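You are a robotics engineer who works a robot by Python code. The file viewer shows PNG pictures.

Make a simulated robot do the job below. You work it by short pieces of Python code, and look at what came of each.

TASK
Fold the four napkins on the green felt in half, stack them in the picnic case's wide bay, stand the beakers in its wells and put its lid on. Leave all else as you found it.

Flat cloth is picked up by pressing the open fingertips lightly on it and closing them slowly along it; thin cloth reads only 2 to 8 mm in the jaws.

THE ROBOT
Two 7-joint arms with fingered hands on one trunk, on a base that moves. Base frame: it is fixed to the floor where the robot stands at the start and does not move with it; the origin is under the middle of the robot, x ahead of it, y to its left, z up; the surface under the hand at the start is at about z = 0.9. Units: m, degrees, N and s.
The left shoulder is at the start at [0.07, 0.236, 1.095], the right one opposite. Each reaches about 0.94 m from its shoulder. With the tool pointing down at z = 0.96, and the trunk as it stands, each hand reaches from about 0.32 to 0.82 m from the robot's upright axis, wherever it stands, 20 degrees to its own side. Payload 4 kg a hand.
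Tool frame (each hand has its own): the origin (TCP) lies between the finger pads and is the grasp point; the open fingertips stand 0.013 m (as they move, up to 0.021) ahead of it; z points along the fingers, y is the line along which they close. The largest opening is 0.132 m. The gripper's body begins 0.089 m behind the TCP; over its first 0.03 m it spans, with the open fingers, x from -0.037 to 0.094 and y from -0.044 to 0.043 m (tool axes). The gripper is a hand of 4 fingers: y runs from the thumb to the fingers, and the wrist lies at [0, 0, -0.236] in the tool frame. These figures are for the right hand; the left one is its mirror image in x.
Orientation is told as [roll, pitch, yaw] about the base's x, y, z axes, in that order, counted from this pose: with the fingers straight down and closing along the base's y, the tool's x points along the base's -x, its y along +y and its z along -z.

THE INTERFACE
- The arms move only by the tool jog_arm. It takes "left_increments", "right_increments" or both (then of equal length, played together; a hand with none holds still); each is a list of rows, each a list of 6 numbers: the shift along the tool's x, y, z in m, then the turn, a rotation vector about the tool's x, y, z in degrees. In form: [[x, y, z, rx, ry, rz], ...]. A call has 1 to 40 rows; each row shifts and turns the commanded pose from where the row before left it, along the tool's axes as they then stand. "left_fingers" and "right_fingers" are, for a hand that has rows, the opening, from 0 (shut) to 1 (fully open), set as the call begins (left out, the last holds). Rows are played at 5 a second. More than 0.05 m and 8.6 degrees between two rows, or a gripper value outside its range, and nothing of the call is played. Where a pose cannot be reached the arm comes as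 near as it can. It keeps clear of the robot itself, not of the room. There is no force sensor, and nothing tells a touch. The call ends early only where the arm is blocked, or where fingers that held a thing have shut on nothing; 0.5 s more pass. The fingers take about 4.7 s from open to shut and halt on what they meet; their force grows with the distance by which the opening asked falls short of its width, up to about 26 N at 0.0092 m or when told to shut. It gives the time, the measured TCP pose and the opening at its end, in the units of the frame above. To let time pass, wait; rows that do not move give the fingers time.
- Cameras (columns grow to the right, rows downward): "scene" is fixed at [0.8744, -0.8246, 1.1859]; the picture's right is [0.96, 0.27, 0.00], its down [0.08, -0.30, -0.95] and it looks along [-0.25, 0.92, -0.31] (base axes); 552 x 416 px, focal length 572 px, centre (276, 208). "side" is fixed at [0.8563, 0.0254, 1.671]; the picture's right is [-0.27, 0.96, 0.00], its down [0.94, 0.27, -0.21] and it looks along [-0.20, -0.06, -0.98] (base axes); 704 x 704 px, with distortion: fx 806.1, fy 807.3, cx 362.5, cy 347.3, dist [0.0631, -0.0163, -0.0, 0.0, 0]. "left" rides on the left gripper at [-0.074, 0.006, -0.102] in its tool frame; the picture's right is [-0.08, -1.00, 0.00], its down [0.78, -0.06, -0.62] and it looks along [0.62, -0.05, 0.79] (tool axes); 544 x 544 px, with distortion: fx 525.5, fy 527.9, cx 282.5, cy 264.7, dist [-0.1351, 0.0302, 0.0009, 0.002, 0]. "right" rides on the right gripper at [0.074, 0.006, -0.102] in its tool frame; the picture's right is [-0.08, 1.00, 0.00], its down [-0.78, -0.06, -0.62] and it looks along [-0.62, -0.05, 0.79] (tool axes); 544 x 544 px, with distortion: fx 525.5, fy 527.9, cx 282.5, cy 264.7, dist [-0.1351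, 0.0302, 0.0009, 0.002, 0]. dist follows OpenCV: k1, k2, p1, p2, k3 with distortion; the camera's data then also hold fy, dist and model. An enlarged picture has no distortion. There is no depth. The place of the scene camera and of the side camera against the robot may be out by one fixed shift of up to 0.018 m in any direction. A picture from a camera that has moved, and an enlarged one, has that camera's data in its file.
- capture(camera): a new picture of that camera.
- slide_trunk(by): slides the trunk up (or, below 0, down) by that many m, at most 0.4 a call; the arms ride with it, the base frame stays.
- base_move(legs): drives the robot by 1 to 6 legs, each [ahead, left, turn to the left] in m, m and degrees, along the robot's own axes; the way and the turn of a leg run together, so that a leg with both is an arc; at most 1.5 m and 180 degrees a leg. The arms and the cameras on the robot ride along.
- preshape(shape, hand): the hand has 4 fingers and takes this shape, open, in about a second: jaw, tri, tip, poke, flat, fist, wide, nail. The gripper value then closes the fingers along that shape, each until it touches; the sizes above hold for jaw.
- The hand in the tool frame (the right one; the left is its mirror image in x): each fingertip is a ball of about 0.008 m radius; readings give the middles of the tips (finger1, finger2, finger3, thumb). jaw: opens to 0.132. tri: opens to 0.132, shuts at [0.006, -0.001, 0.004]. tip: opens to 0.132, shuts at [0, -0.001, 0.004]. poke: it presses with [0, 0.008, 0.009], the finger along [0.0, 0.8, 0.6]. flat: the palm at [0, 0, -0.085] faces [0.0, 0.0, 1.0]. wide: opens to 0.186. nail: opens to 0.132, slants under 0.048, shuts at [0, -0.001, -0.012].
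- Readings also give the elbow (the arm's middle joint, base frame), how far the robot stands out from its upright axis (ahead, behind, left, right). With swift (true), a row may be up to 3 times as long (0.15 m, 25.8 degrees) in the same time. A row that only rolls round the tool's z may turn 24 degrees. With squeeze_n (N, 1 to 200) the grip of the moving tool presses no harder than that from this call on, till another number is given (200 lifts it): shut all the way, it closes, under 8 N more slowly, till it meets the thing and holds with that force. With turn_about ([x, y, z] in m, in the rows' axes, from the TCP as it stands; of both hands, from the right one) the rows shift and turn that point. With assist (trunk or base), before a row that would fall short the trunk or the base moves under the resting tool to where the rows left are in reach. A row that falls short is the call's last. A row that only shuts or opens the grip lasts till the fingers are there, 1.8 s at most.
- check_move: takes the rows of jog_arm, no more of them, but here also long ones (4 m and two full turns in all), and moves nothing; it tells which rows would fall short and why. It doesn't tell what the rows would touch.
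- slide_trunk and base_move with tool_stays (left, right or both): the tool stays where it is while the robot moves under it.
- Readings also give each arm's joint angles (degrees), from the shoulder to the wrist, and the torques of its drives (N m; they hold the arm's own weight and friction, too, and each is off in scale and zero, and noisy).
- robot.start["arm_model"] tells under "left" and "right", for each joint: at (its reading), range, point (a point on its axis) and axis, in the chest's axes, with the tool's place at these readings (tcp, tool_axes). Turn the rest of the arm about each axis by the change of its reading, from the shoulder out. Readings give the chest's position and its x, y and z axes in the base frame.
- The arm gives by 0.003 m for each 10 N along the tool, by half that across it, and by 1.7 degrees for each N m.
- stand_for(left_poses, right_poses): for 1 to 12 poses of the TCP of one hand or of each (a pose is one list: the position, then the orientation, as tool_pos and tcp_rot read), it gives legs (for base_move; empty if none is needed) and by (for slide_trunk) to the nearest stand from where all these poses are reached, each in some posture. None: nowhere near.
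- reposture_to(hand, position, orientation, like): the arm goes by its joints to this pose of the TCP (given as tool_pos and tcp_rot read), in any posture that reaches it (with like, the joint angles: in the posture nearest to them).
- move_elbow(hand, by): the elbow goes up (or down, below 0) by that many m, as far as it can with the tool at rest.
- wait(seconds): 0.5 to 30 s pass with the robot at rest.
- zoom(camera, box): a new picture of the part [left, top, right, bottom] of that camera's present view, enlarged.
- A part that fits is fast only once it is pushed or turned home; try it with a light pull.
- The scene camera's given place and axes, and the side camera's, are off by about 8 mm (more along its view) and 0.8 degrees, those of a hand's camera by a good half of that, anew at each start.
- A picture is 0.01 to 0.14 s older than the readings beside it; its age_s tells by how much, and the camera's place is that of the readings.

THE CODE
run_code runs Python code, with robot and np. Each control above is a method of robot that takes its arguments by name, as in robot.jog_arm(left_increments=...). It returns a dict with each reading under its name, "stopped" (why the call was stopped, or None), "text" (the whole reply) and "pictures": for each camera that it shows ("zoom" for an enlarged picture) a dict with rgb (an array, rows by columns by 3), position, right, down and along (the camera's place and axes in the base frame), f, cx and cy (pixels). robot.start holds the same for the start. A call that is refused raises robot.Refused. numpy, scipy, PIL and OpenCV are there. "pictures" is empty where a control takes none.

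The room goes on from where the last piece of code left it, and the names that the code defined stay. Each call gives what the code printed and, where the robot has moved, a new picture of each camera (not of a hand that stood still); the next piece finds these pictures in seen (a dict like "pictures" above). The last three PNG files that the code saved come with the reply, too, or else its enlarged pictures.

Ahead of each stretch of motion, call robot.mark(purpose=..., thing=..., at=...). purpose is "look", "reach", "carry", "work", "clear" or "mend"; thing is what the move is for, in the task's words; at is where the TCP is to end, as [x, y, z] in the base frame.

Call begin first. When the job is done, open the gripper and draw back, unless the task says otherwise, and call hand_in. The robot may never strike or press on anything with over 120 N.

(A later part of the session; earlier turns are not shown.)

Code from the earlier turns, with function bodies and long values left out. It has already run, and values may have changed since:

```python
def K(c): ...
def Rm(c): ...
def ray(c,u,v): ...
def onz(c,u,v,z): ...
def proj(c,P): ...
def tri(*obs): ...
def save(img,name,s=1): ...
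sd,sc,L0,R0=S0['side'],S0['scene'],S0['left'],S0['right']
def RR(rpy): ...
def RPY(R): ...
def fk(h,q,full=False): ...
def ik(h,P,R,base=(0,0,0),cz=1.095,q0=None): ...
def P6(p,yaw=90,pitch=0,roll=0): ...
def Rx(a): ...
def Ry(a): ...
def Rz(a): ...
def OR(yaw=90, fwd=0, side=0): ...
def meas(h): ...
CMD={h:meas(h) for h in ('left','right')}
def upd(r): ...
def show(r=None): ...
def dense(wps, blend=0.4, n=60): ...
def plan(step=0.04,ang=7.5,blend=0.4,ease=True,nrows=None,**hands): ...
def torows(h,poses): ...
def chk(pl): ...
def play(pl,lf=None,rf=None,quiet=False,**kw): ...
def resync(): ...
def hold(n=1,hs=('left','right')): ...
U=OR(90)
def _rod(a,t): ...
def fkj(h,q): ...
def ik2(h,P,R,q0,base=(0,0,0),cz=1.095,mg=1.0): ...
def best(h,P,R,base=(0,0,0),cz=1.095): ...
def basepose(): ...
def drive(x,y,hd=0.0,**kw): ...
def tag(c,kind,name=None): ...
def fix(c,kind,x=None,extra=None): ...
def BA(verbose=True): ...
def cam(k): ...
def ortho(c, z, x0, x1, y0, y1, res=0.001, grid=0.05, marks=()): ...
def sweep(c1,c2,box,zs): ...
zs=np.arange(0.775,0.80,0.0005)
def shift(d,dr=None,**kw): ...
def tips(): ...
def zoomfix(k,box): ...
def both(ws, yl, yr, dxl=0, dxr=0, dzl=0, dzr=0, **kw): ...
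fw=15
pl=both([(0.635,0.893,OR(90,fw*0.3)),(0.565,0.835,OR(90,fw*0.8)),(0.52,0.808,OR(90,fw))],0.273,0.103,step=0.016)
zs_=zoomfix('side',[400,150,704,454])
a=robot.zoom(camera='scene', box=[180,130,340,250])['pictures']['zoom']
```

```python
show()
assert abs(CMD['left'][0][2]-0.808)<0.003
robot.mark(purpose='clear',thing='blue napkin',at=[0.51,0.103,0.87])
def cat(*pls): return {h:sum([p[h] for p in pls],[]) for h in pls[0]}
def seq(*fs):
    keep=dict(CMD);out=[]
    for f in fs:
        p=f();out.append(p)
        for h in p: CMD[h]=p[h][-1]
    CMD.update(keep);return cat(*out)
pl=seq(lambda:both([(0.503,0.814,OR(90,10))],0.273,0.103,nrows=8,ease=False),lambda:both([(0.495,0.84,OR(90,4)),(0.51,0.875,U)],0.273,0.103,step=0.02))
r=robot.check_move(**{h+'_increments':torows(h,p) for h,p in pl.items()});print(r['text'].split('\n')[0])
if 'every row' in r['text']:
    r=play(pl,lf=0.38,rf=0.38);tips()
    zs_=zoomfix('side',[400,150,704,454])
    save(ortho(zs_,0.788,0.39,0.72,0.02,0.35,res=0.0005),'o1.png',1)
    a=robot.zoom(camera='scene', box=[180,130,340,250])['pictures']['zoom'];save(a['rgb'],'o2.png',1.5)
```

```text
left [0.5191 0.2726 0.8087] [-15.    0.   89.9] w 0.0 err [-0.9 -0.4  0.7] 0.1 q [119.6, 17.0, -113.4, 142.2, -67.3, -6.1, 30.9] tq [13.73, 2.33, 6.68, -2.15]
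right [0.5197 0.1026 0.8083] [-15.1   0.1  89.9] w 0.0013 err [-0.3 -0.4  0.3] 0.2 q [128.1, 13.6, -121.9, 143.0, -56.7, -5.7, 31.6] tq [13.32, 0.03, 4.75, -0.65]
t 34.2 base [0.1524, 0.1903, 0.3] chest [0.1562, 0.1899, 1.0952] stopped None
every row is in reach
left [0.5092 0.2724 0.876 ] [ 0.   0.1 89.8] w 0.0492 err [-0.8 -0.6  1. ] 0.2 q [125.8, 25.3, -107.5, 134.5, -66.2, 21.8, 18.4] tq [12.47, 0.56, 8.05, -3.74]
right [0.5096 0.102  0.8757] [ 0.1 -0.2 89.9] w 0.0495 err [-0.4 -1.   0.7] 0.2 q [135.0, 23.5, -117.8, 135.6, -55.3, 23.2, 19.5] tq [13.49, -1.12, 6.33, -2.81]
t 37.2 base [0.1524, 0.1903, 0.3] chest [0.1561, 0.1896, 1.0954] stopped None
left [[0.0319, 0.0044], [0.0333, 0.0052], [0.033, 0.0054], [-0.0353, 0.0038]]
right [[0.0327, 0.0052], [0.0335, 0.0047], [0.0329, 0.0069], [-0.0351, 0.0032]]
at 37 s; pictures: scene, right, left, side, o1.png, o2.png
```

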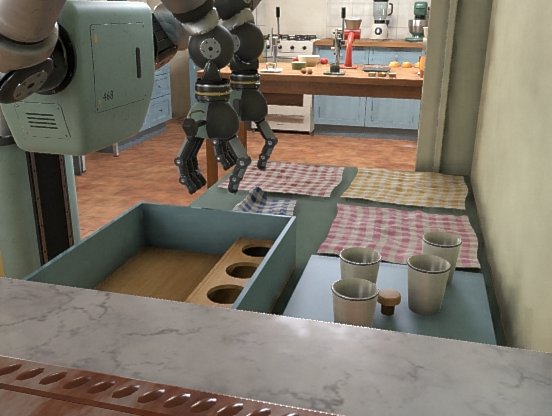

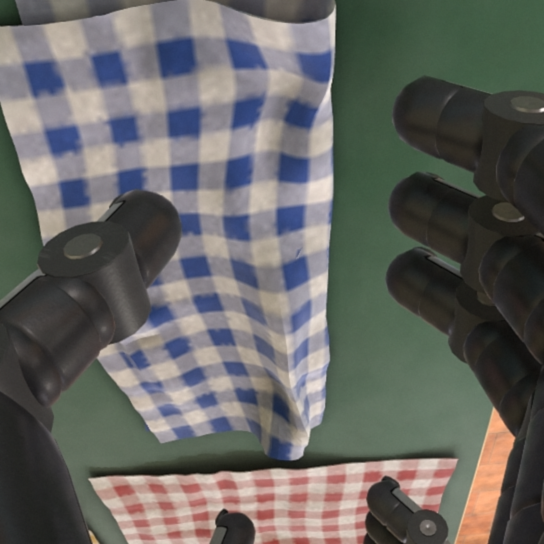

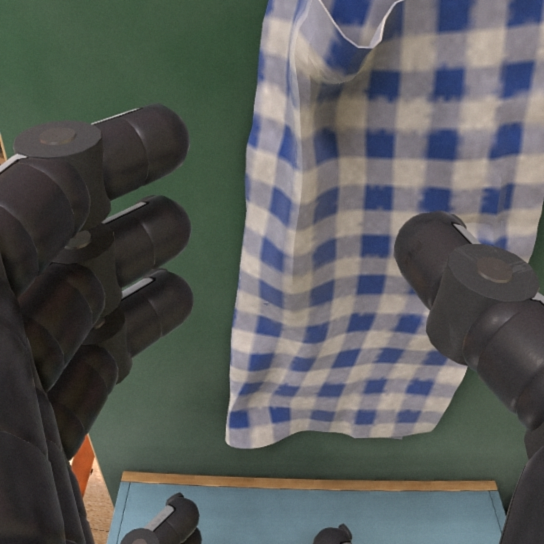

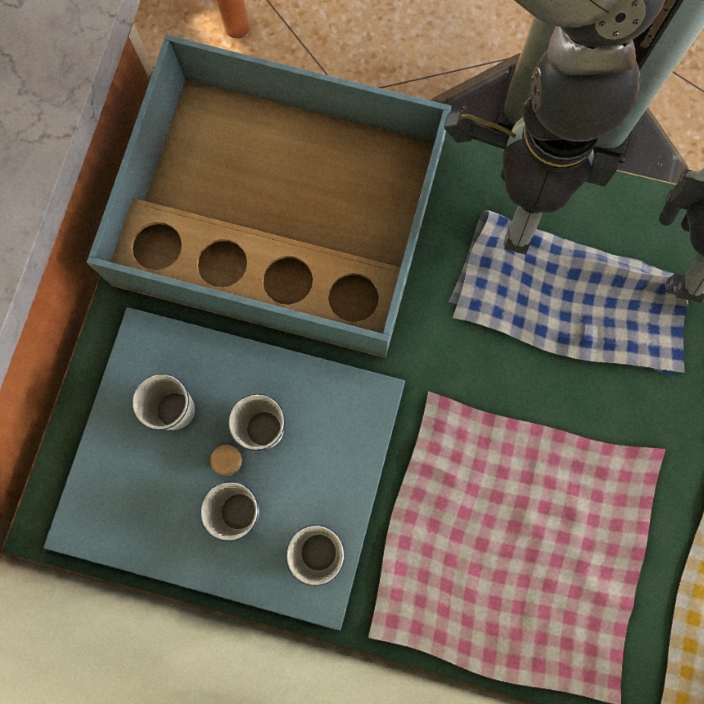

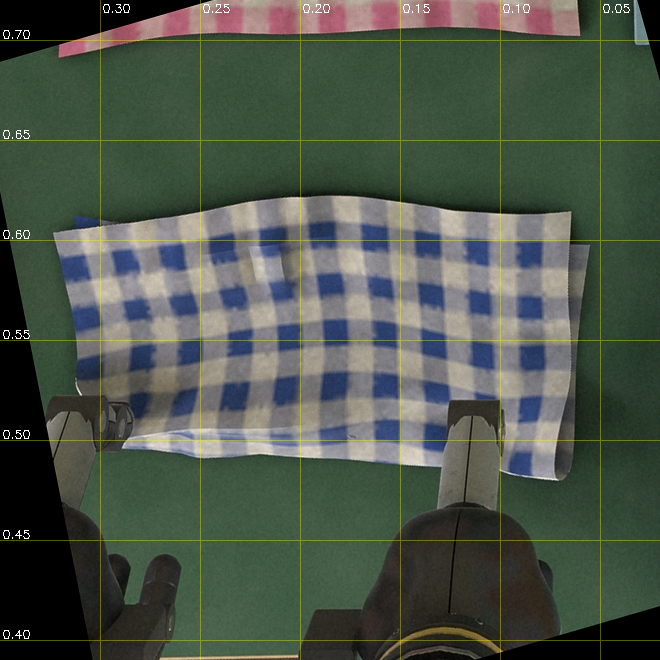

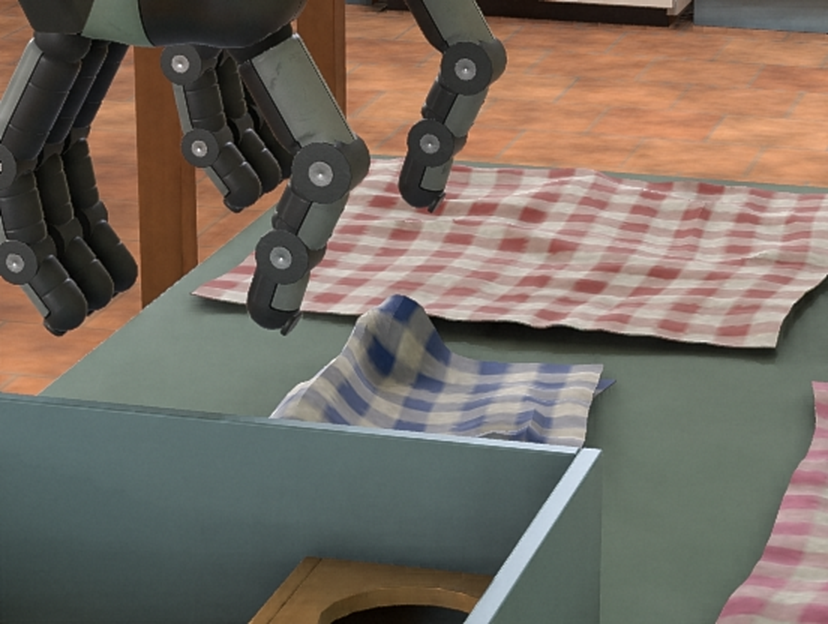

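```python
def reach_ok(pl,say=True):
    r=robot.check_move(**{h+'_increments':torows(h,p) for h,p in pl.items()});ok='every row' in r['text']
    if not ok and say: print([l for l in r['text'].split('\n') if 'fingertips' not in l])
    return ok
UP=OR(91)
def pair(xl,yl,xr,yr,zl,zr=None,R=U): return dict(left=(np.array([xl,yl,zl]),R),right=(np.array([xr,yr,zl if zr is None else zr]),R))
def thru(*ps,**kw): return plan(left=[p['left'] for p in ps],right=[p['right'] for p in ps],**kw)
f1=lambda:thru(pair(0.72,0.28,0.72,0.10,0.875,R=UP),pair(0.831,0.284,0.834,0.10,0.825,R=UP))
full=seq(f1,lambda:shift([0,0,-0.031],step=0.015),lambda:shift([0.02,0,0],nrows=7,ease=False),lambda:thru(pair(0.848,0.284,0.851,0.10,0.925,R=OR(91,14)),step=0.02))
print(reach_ok(full))
if reach_ok(full,False):
    robot.mark(purpose='reach',thing='pink napkin',at=[0.834,0.10,0.794])
    r=play(f1(),lf=0.30,rf=0.30)
    cl,cr=cam('left'),cam('right')
    for y in [0.12,0.16,0.20,0.24]: print(y,sweep(cl,cr,(0.815,0.85,y-0.02,y+0.02),zs))
    save(np.hstack([ortho(c,0.786,0.68,0.98,0.03,0.35,marks=[(0.831,0.284),(0.834,0.10)]) for c in (cl,cr,fix(sd,'side'))]),'o1.png',1.4)
```

```text
True
left [0.8307 0.2835 0.8264] [ 0.  -0.2 91. ] w 0.0393 err [-0.3 -0.5  1.4] 0.2 q [109.3, 0.4, -131.4, 53.2, -67.0, 39.3, -35.3] tq [22.82, 2.74, 6.16, -5.87]
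right [0.8349 0.1    0.8259] [-0.2  0.  91.1] w 0.0393 err [0.9 0.  0.9] 0.2 q [109.1, 0.0, -132.0, 52.3, -66.5, 39.8, -37.2] tq [24.76, 0.78, 4.42, -4.53]
t 40.3 base [0.1524, 0.1903, 0.3] chest [0.1579, 0.1898, 1.0957] stopped None
0.12 (0.775, np.float64(0.0))
0.16 (0.775, np.float64(0.0))
0.2 (0.775, np.float64(0.0))
0.24 (0.775, np.float64(0.0))
at 40 s; pictures: scene, right, left, side, o1.png
```

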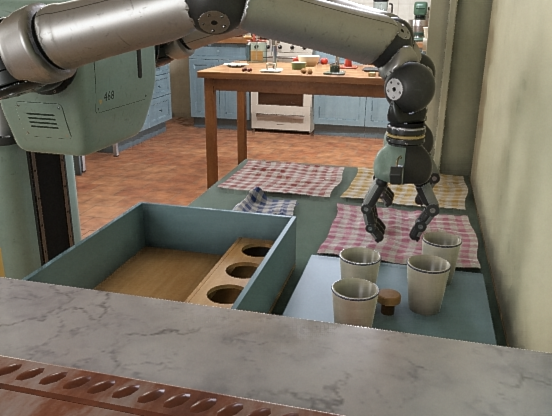

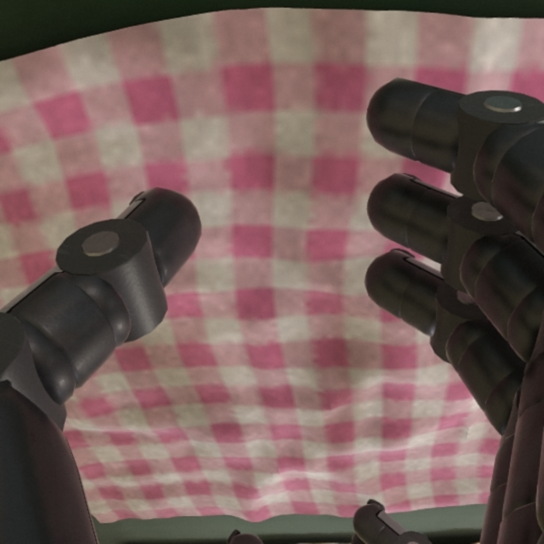

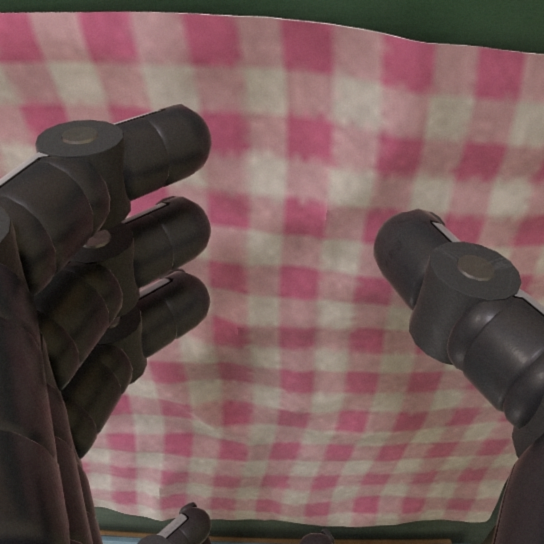

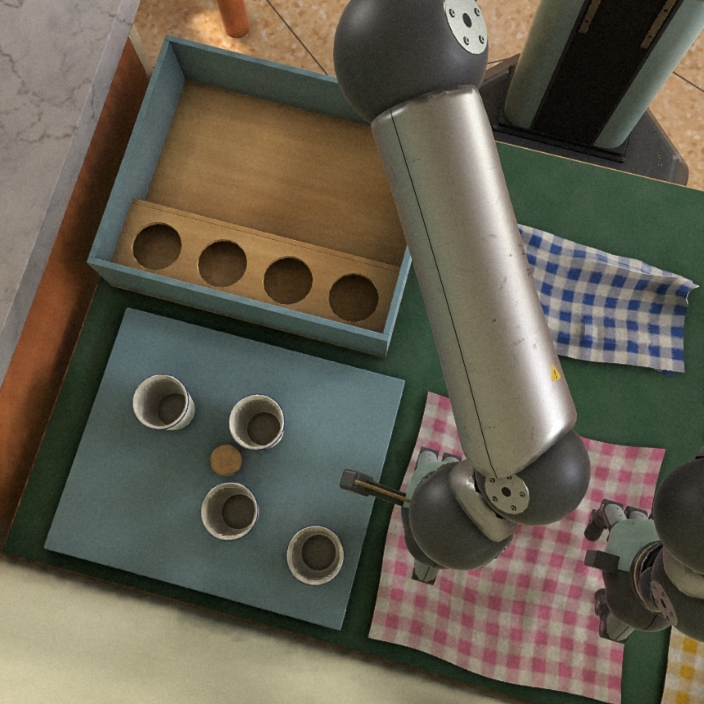

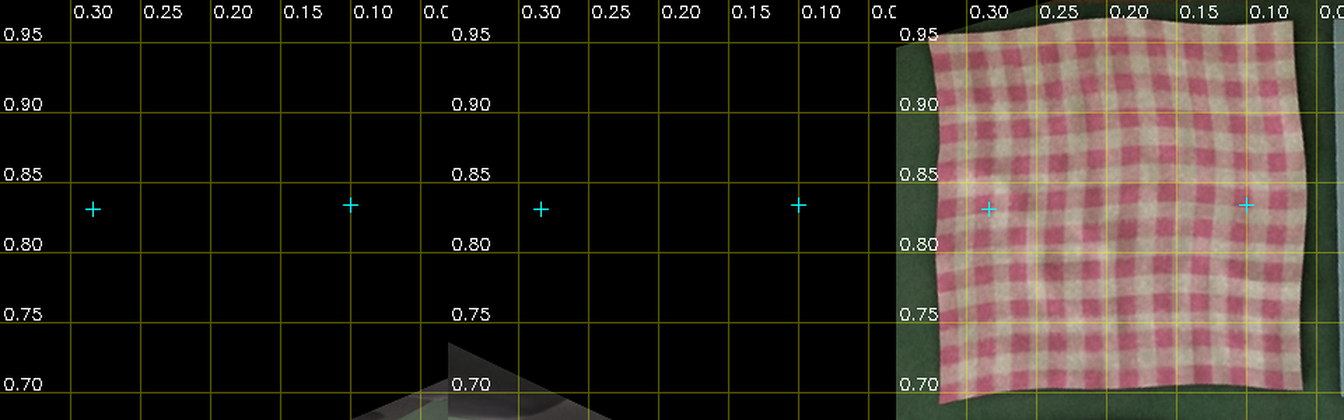

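```python
def cam(k): return fix(robot.capture(camera=k)['pictures'][k],k)
def sweep(c1,c2,box,zs):
    out=[]
    for z in zs:
        a=ortho(c1,z,*box,grid=0).astype(float);b=ortho(c2,z,*box,grid=0).astype(float)
        a=np.log(a+5);b=np.log(b+5)
        f=lambda m:np.stack([m[...,0]-m[...,1],m[...,2]-m[...,1],0.3*m[...,1]],-1)
        a=f(a);b=f(b);a-=a.mean((0,1));b-=b.mean((0,1));out.append((a*b).sum()/np.sqrt((a*a).sum()*(b*b).sum()+1e-9))
    i=int(np.argmax(out));return round(float(zs[i]),4),round(float(out[i]),2)
cl,cr=cam('left'),cam('right')
for y in [0.10,0.14,0.18,0.22,0.26,0.29]: print(y,sweep(cl,cr,(0.815,0.85,y-0.02,y+0.02),zs))
save(np.hstack([ortho(c,0.786,0.68,0.98,0.03,0.35,marks=[(0.831,0.284),(0.834,0.10)]) for c in (cl,cr,fix(sd,'side'))]),'o1.png',1.4)
```

```text
0.1 (0.785, 0.87)
0.14 (0.7845, 0.75)
0.18 (0.7955, 0.89)
0.22 (0.7965, 0.88)
0.26 (0.786, 0.89)
0.29 (0.7945, 0.77)
at 40 s; pictures: o1.png
```

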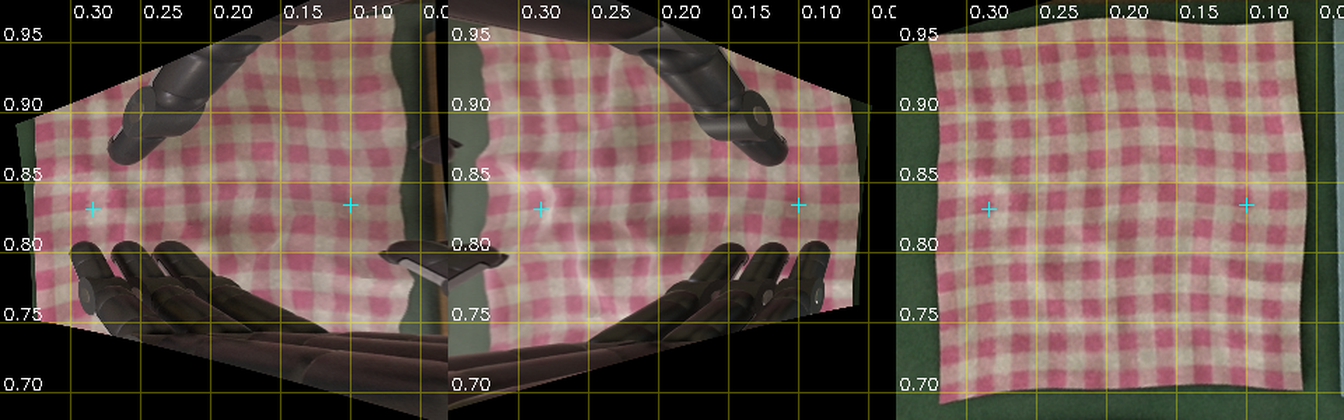

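```python
r=play(thru(pair(0.831,0.284,0.834,0.10,0.794,0.7925,R=UP),step=0.014));tips()
e=[meas(h)[0][2]-CMD[h][0][2] for h in('left','right')];print(e)
if min(e)>0.0015:
    robot.mark(purpose='work',thing='pink napkin',at=[0.854,0.10,0.793])
    r=play(shift([0.02,0,0],nrows=8,ease=False),lf=0,rf=0,squeeze_n=6);tips()
    zs_=zoomfix('side',[350,350,704,704])
    save(ortho(zs_,0.786,0.66,0.99,0.02,0.35,res=0.0005),'o1.png',1)
```

```text
left [0.8295 0.2835 0.7956] [ 0.  -0.2 91. ] w 0.0393 err [-1.5 -0.5  1.6] 0.2 q [106.3, 0.7, -131.2, 53.2, -65.2, 36.7, -34.4] tq [22.24, 1.71, 5.92, -6.23]
right [0.8347 0.0995 0.7968] [-0.1  0.  91. ] w 0.0393 err [ 0.7 -0.5  4.3] 0.1 q [105.0, 0.4, -129.5, 50.3, -67.5, 35.9, -38.8] tq [19.5, -0.54, 3.28, -3.32]
t 41.5 base [0.1524, 0.1903, 0.3] chest [0.1575, 0.19, 1.0951] stopped None
left [[0.0277, 0.0046], [0.028, 0.005], [0.0279, 0.0054], [-0.0294, 0.0043]]
right [[0.0272, 0.0049], [0.0274, 0.0049], [0.0263, 0.0046], [-0.0299, 0.0044]]
[np.float64(0.0015999999999999348), np.float64(0.0042999999999999705)]
left [0.8502 0.2841 0.7962] [ 0.1 -0.2 91.1] w 0.0 err [-0.8  0.1  2.2] 0.2 q [104.0, -4.6, -137.3, 42.2, -64.5, 44.2, -37.9] tq [22.93, 2.13, 4.83, -6.54]
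right [0.855  0.1006 0.7978] [-0.2  0.  91.1] w 0.0 err [1.  0.6 5.3] 0.2 q [102.8, -5.3, -136.3, 38.8, -66.7, 44.0, -42.5] tq [18.86, -0.5, 2.14, -3.29]
t 43.6 base [0.1524, 0.1903, 0.3] chest [0.1572, 0.1901, 1.095] stopped None
left [[0.0004, 0.0047], [0.0064, 0.008], [0.0012, 0.006], [-0.0075, 0.0047]]
right [[0.0141, 0.0063], [0.011, 0.0055], [0.0063, 0.0057], [-0.0078, 0.0051]]
at 44 s; pictures: scene, right, left, side, o1.png
```

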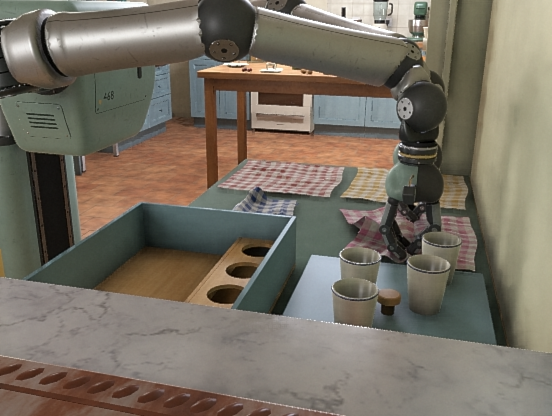

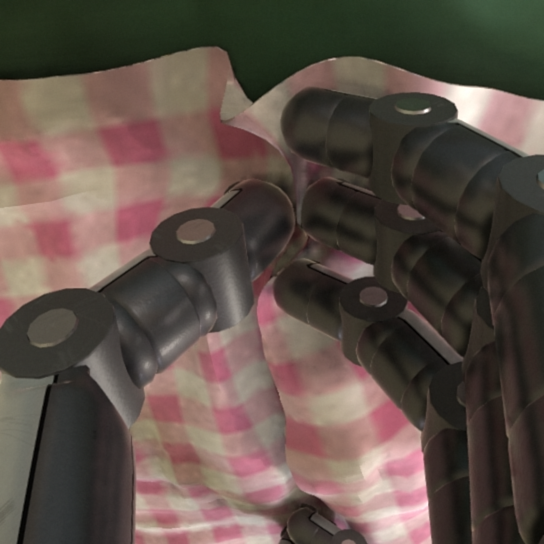

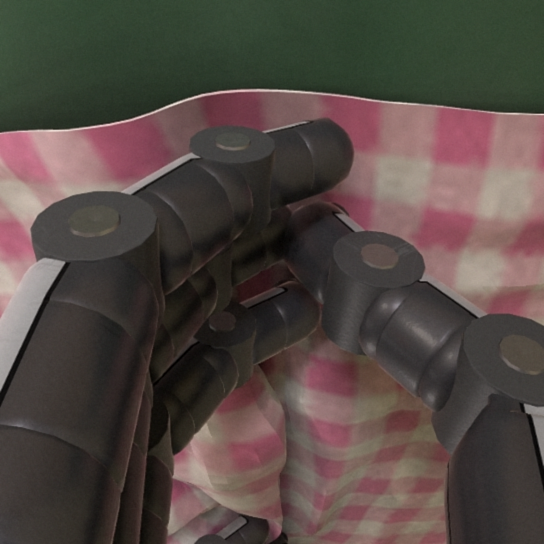

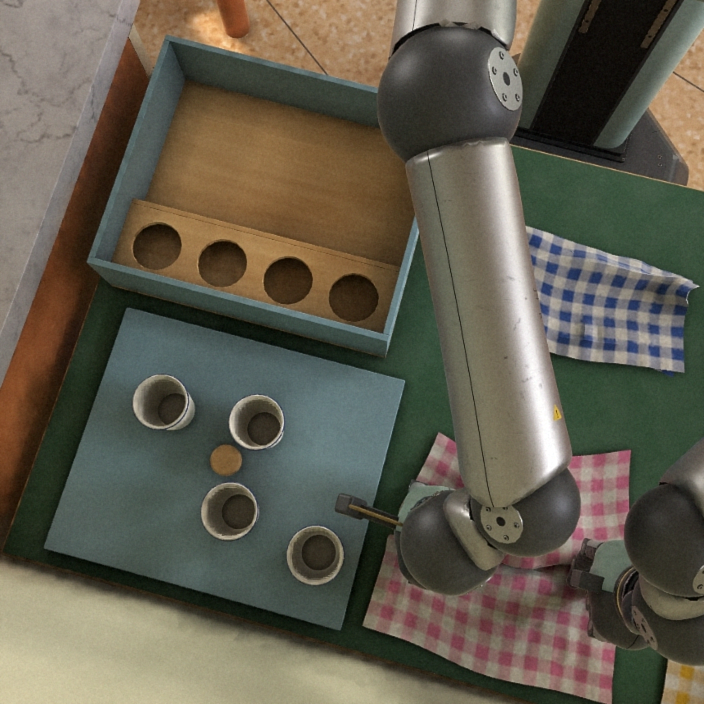

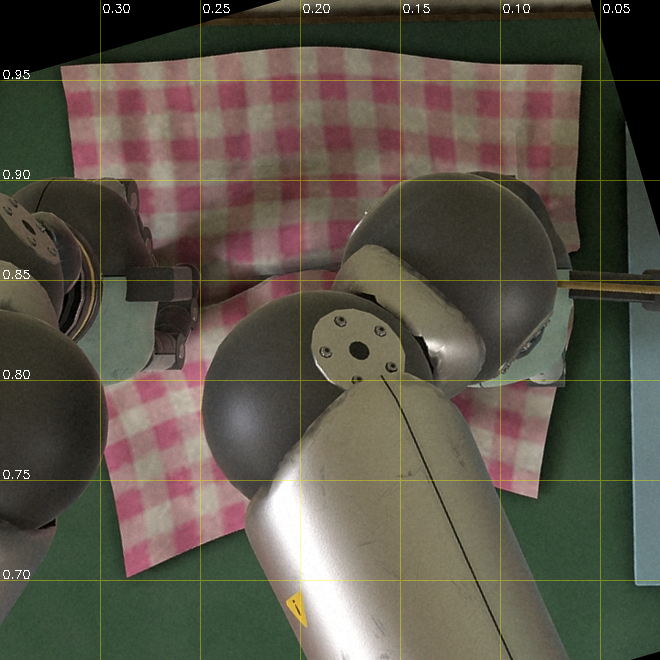

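```python
a=robot.zoom(camera='right', box=[180,40,400,340])['pictures']['zoom'];save(a['rgb'],'o1.png',1.2)
a=robot.zoom(camera='scene', box=[330,180,490,290])['pictures']['zoom'];save(a['rgb'],'o2.png',1.5)
cl,cr=cam('left'),cam('right')
save(np.hstack([ortho(c,0.786,0.68,0.98,0.03,0.35,marks=[(0.831,0.284),(0.834,0.10)]) for c in (cl,cr,fix(sd,'side'))]),'o3.png',1.4)
```

```text
at 48 s; pictures: o1.png, o2.png, o3.png
```

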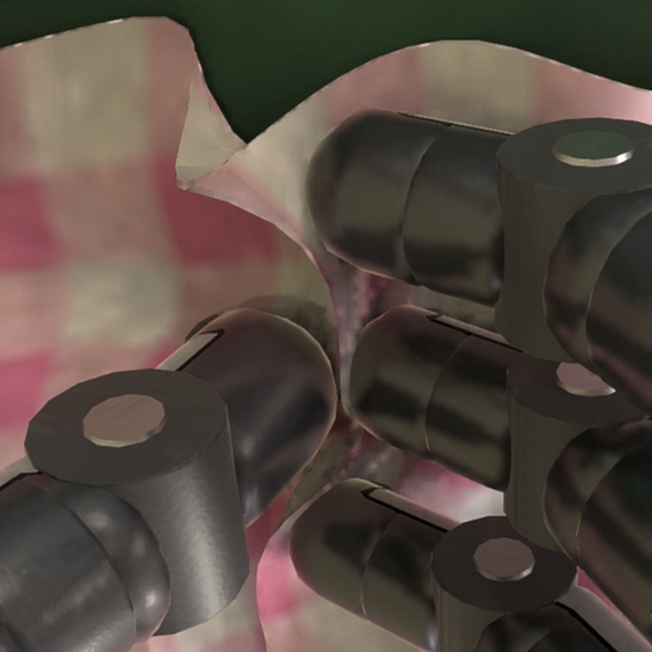

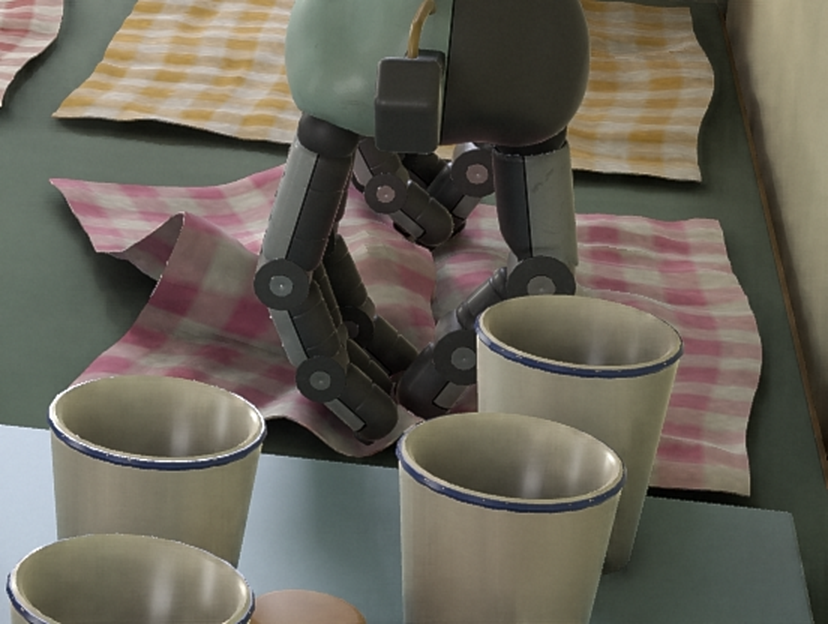

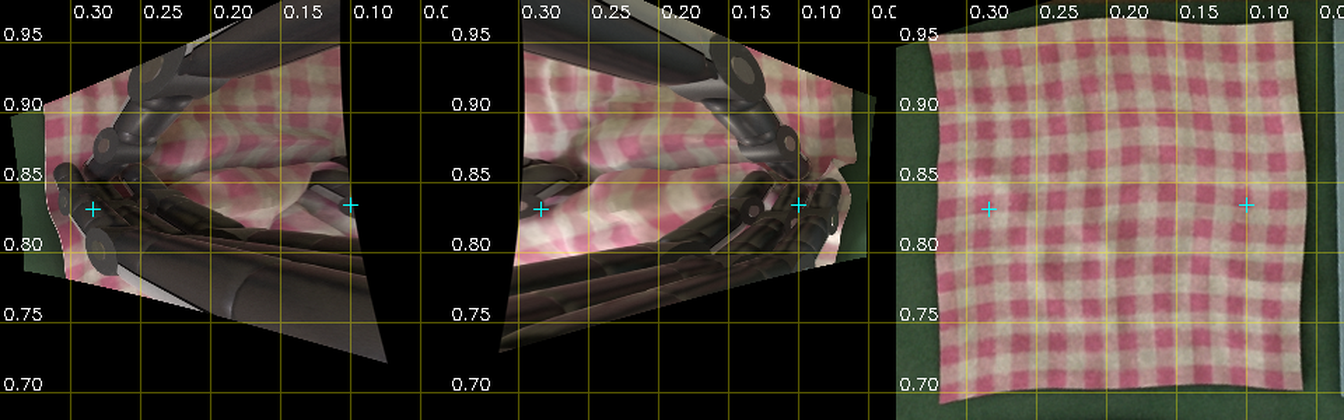

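```python
robot.mark(purpose='mend',thing='pink napkin',at=[0.834,0.10,0.812])
pl=seq(lambda:shift([-0.02,0,0.002],[-0.02,0,0.001],nrows=7,ease=False),lambda:shift([0,0,0.016],[0,0,0.019],nrows=3,ease=False))
r=play(pl,lf=0.5,rf=0.5,squeeze_n=10);tips()
zs_=zoomfix('side',[350,350,704,704])
save(ortho(zs_,0.786,0.66,0.99,0.02,0.35,res=0.0005),'o1.png',1)
a=robot.zoom(camera='scene', box=[330,180,490,290])['pictures']['zoom'];save(a['rgb'],'o2.png',1.5)
cl,cr=cam('left'),cam('right')
save(np.hstack([ortho(c,0.786,0.68,0.98,0.03,0.35,marks=[(0.831,0.284),(0.834,0.10)]) for c in (cl,cr,fix(sd,'side'))]),'o3.png',1.4)
```

```text
left [0.8301 0.2834 0.8132] [-0.1 -0.1 91. ] w 0.0653 err [-0.9 -0.6  1.2] 0.1 q [106.6, 1.3, -127.4, 51.9, -69.8, 35.1, -37.6] tq [22.22, 2.51, 6.16, -5.79]
right [0.8339 0.0993 0.8132] [-0.2  0.  91.1] w 0.065 err [-0.1 -0.7  0.7] 0.2 q [106.7, 0.8, -128.8, 51.1, -68.9, 36.4, -39.3] tq [24.78, 0.51, 5.47, -4.11]
t 51.8 base [0.1524, 0.1903, 0.3] chest [0.1582, 0.1897, 1.0956] stopped None
left [[0.041, 0.0047], [0.041, 0.0048], [0.0408, 0.0054], [-0.0423, 0.003]]
right [[0.0398, 0.0051], [0.0406, 0.0051], [0.0408, 0.0053], [-0.0416, 0.0041]]
at 52 s; pictures: scene, right, left, side, o1.png, o2.png, o3.png
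```

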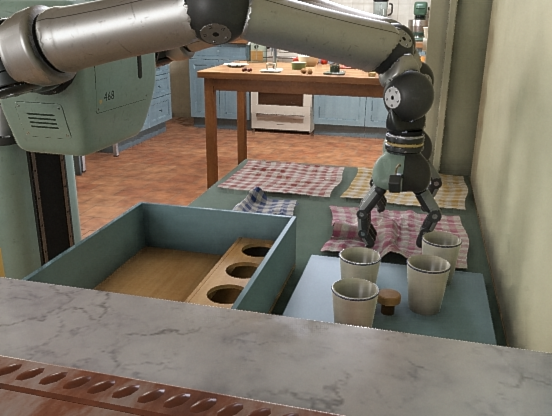

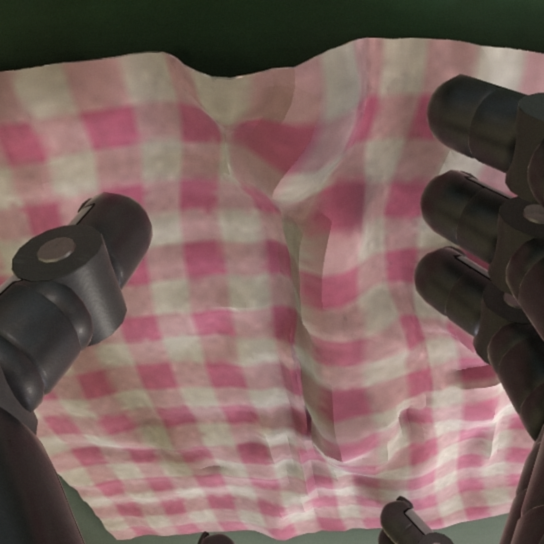

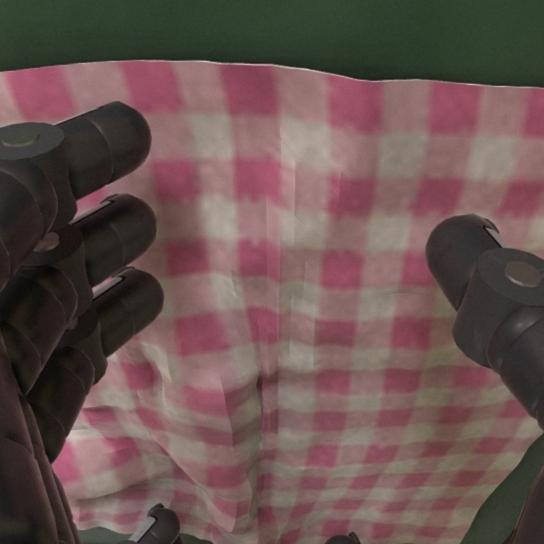

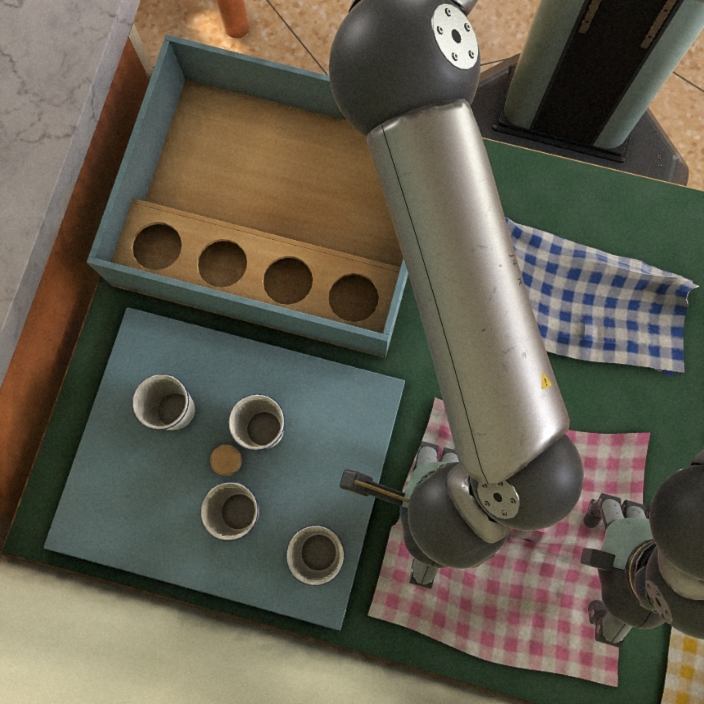

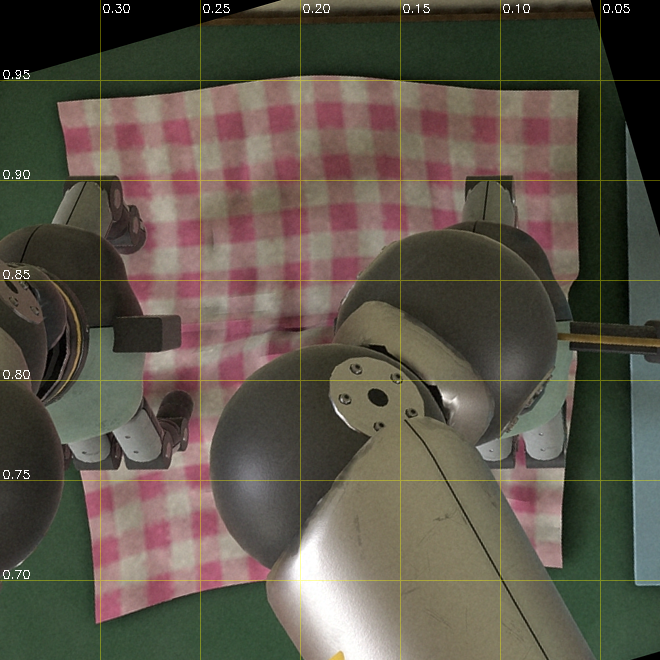

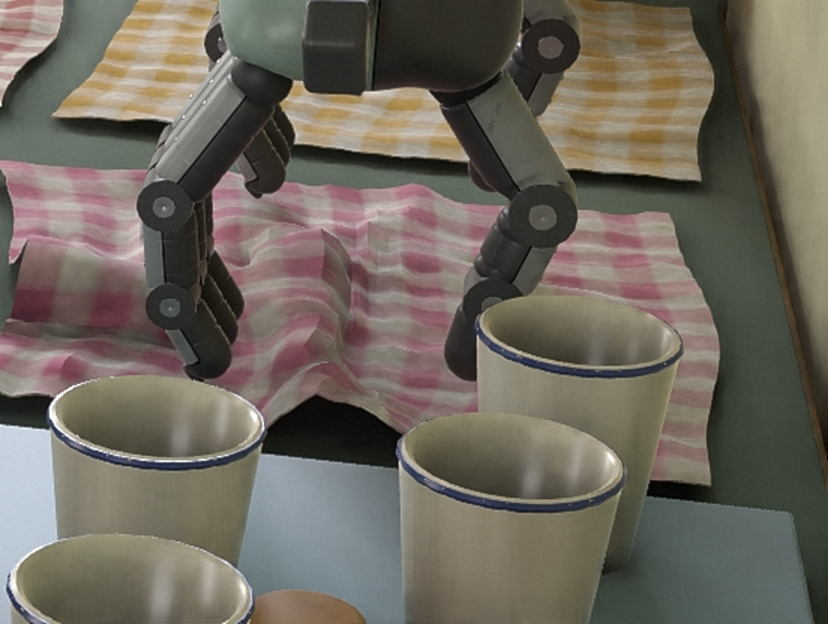

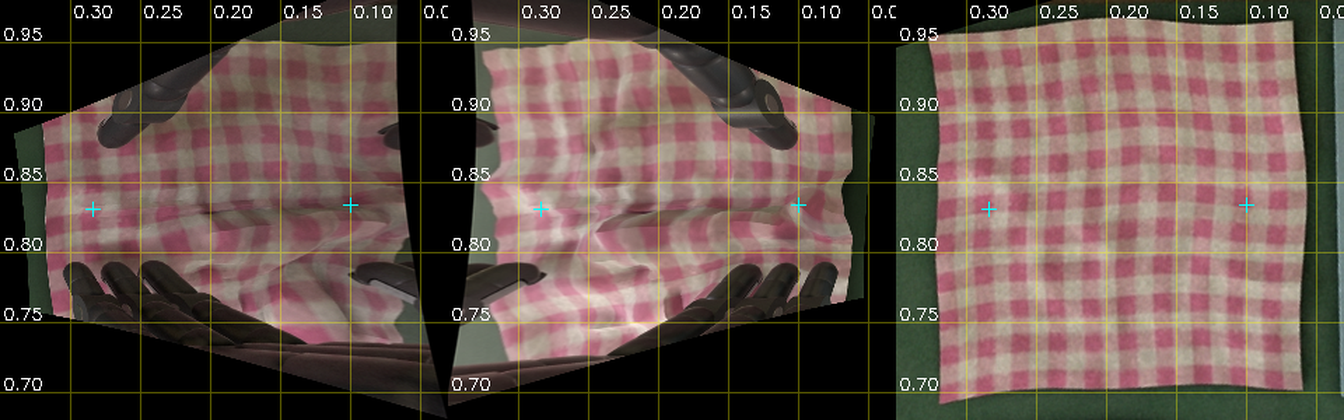

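```python
def glide(wl,wr,frac=1.0):
    n=int(np.ceil(max(wl,wr)/0.0056))+1;out={}
    for h,w in(('left',wl),('right',wr)):
        P,R=CMD[h];d=-R[:,1].copy();d[2]=0;d/=np.linalg.norm(d)
        out[h]=[(P+d*frac*min(w/2,0.0028*(i+1)),R) for i in range(n)]
    return out
robot.mark(purpose='mend',thing='pink napkin',at=[0.828,0.10,0.793])
r=play(thru(pair(0.815,0.28,0.828,0.102,0.808,R=UP),pair(0.815,0.28,0.828,0.102,0.792,0.7935,R=UP),step=0.01),lf=0.47,rf=0.42);tips()
e=[meas(h)[0][2]-CMD[h][0][2] for h in('left','right')];print(e)
pl=glide(0.062,0.055)
if min(e)>0.0023 and reach_ok(pl):
    robot.mark(purpose='work',thing='pink napkin',at=[0.854,0.10,0.793])
    r=play(pl,lf=0,rf=0,squeeze_n=10);tips()
    zs_=zoomfix('side',[350,350,704,704])
    save(ortho(zs_,0.786,0.66,0.99,0.02,0.35,res=0.0005),'o1.png',1)
    a=robot.zoom(camera='scene', box=[330,180,490,290])['pictures']['zoom'];save(a['rgb'],'o2.png',1.5)
```

```text
left [0.8136 0.2797 0.7952] [ 0.  -0.1 91. ] w 0.0617 err [-1.4 -0.3  3.2] 0.1 q [105.6, 3.9, -124.6, 58.0, -68.9, 30.4, -34.2] tq [18.79, 0.59, 5.97, -4.13]
right [0.827  0.1017 0.7964] [-0.1  0.  91. ] w 0.0551 err [-1.  -0.3  2.9] 0.1 q [105.3, 1.8, -127.6, 53.2, -67.9, 33.8, -37.7] tq [21.01, -0.39, 4.17, -3.31]
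t 53.2 base [0.1524, 0.1903, 0.3] chest [0.157, 0.19, 1.0957] stopped None
left [[0.0395, 0.0053], [0.0385, 0.0055], [0.0383, 0.0063], [-0.0394, 0.004]]
right [[0.0343, 0.0055], [0.035, 0.0042], [0.0345, 0.0059], [-0.0368, 0.0028]]
[np.float64(0.0031999999999999806), np.float64(0.0029000000000000137)]
left [0.8446 0.2794 0.7955] [ 0.   0.  91.1] w 0.0 err [-1.4 -1.1  3.5] 0.1 q [104.8, -3.6, -136.1, 45.5, -63.5, 42.4, -35.7] tq [19.88, 2.74, 4.2, -5.77]
right [0.856  0.1023 0.7978] [-0.3  0.  91.1] w 0.0 err [ 0.5 -0.2  4.3] 0.3 q [102.3, -5.9, -136.5, 37.6, -66.9, 44.3, -42.9] tq [20.27, 0.8, 2.53, -3.91]
t 56.3 base [0.1524, 0.1903, 0.3] chest [0.1566, 0.19, 1.0962] stopped None
left [[0.0032, 0.0062], [0.0104, 0.0067], [0.006, 0.0061], [-0.008, 0.0055]]
right [[0.0156, 0.0045], [0.0122, 0.0062], [0.004, 0.005], [-0.006, 0.0034]]
at 57 s; pictures: scene, right, left, side, o1.png, o2.png
```

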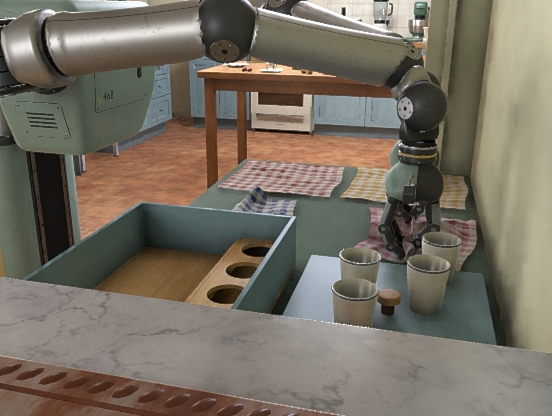

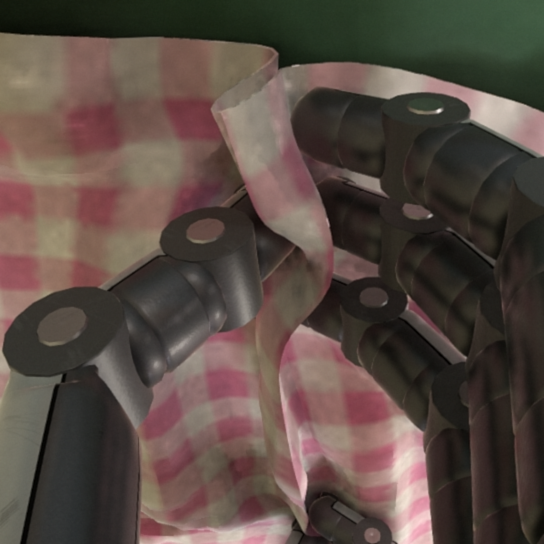

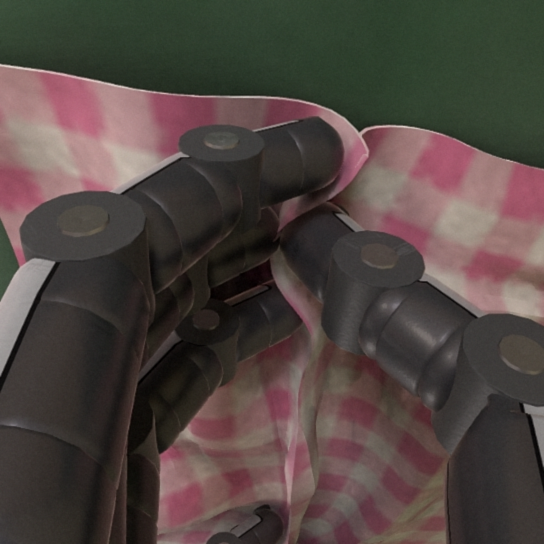

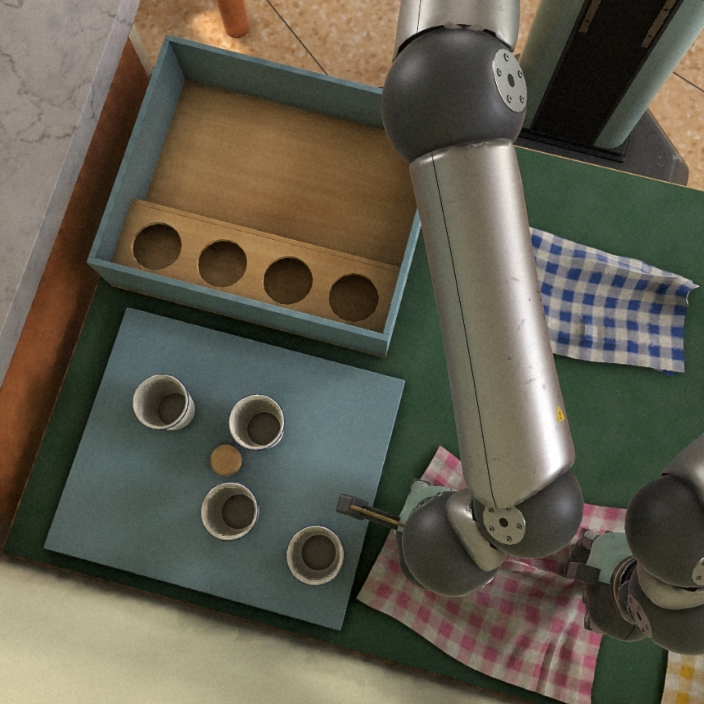

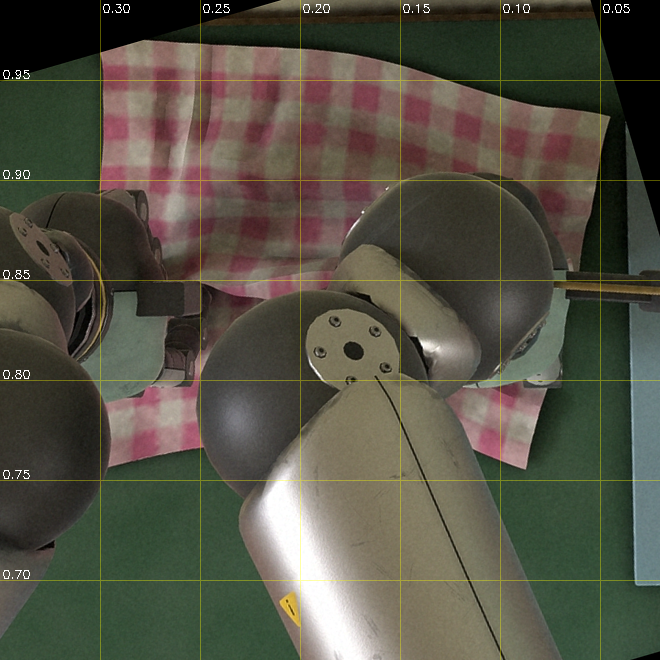

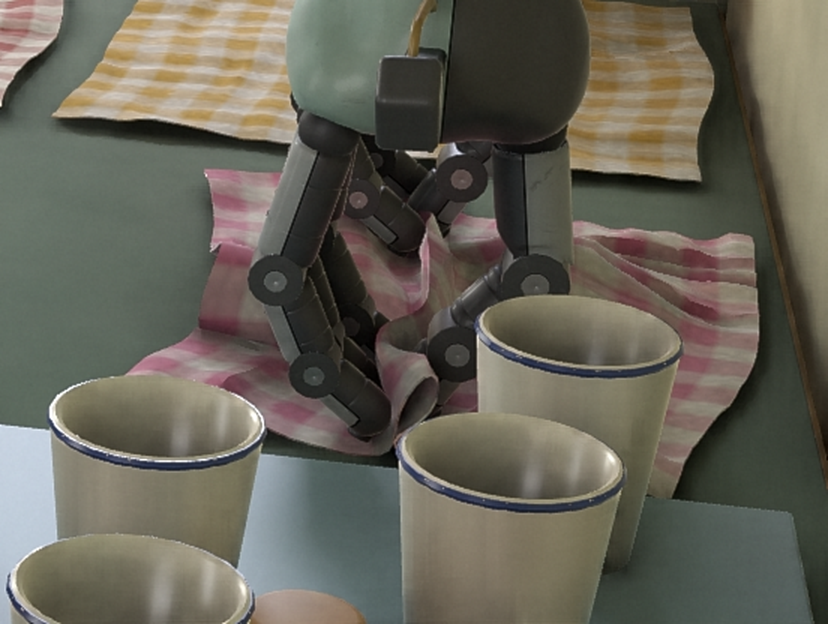

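```python
robot.mark(purpose='mend',thing='pink napkin',at=[0.866,0.28,0.793])
keep=dict(CMD)
r=robot.base_move(legs=[[0.03,0,0]],tool_stays='both');upd(r);show()
```

```text
left [0.8444 0.279  0.796 ] [-0.2  0.  90.9] w 0.0 err [-1.6 -1.5  4. ] 0.2 q [107.5, 3.1, -129.1, 59.6, -64.4, 33.6, -31.0] tq [18.51, 1.95, 4.89, -4.78]
right [0.8549 0.1024 0.7973] [-0.3  0.  91. ] w 0.0 err [-0.6 -0.1  3.8] 0.3 q [105.2, 2.3, -126.5, 54.0, -68.4, 32.7, -37.6] tq [19.61, -0.29, 3.98, -3.21]
t 58.3 base [0.1828, 0.193, 0.1] chest [0.1863, 0.1898, 1.0962] stopped None
at 58 s; pictures: scene, side
```

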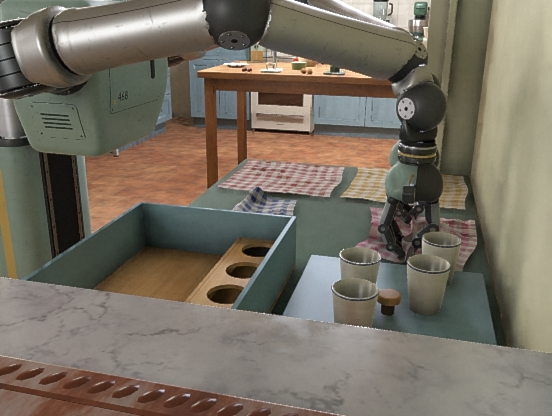

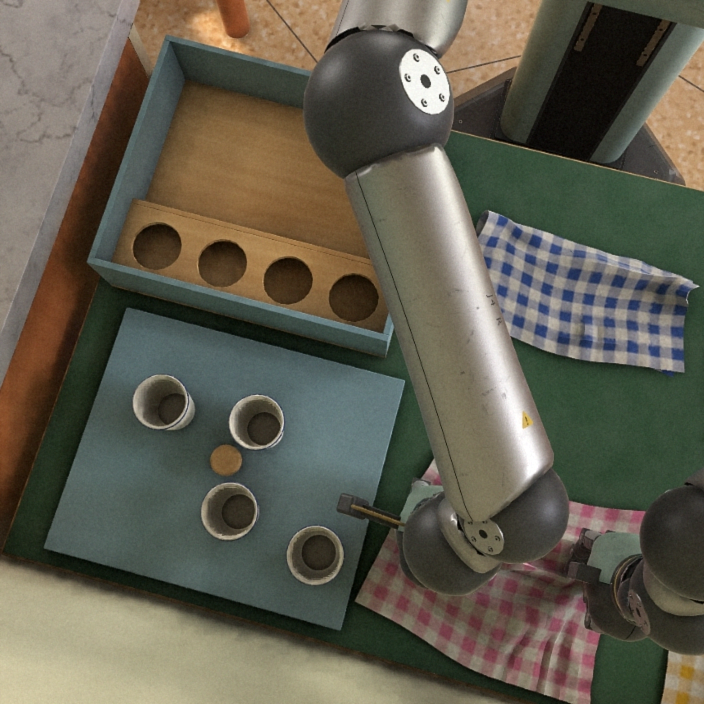

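```python
P=CMD['left'][0].copy()
pl=seq(lambda:plan(left=[(P+[0.0205,0,0.0025],OR(91,4))],nrows=8,ease=False),lambda:plan(left=[(P+[0.0205,0,-0.0005],OR(91,-2.5))],nrows=2,ease=False))
if reach_ok(pl):
    r=play(pl,lf=0.31);tips();print(r['left_joint torques'])
    zs_=zoomfix('side',[350,350,704,704])
    save(ortho(zs_,0.786,0.66,0.99,0.02,0.35,res=0.0005),'o1.png',1)
```

```text
left [0.8659 0.2794 0.7957] [ 2.3  0.  91. ] w 0.0409 err [-0.6 -1.1  4.2] 0.2 q [103.4, -4.2, -134.0, 42.3, -68.7, 43.2, -40.4] tq [22.93, 2.63, 5.23, -5.99]
right [0.8555 0.1031 0.7976] [-0.2  0.  91. ] w 0.0 err [0.  0.6 4.1] 0.2 q [105.3, 2.2, -126.5, 54.0, -68.6, 32.8, -37.7] tq [22.8, 0.47, 5.11, -3.52]
t 60.7 base [0.1826, 0.193, 0.1] chest [0.1876, 0.1902, 1.0962] stopped None
left [[0.0286, 0.0064], [0.0285, 0.0056], [0.029, 0.0048], [-0.0299, 0.0035]]
right [[0.0096, 0.0023], [0.0128, 0.0061], [0.0016, 0.0043], [-0.0041, 0.0046]]
[22.93, 2.63, 5.23, -5.99, -0.09, -0.12, 0.12]
at 61 s; pictures: scene, left, side, o1.png
```

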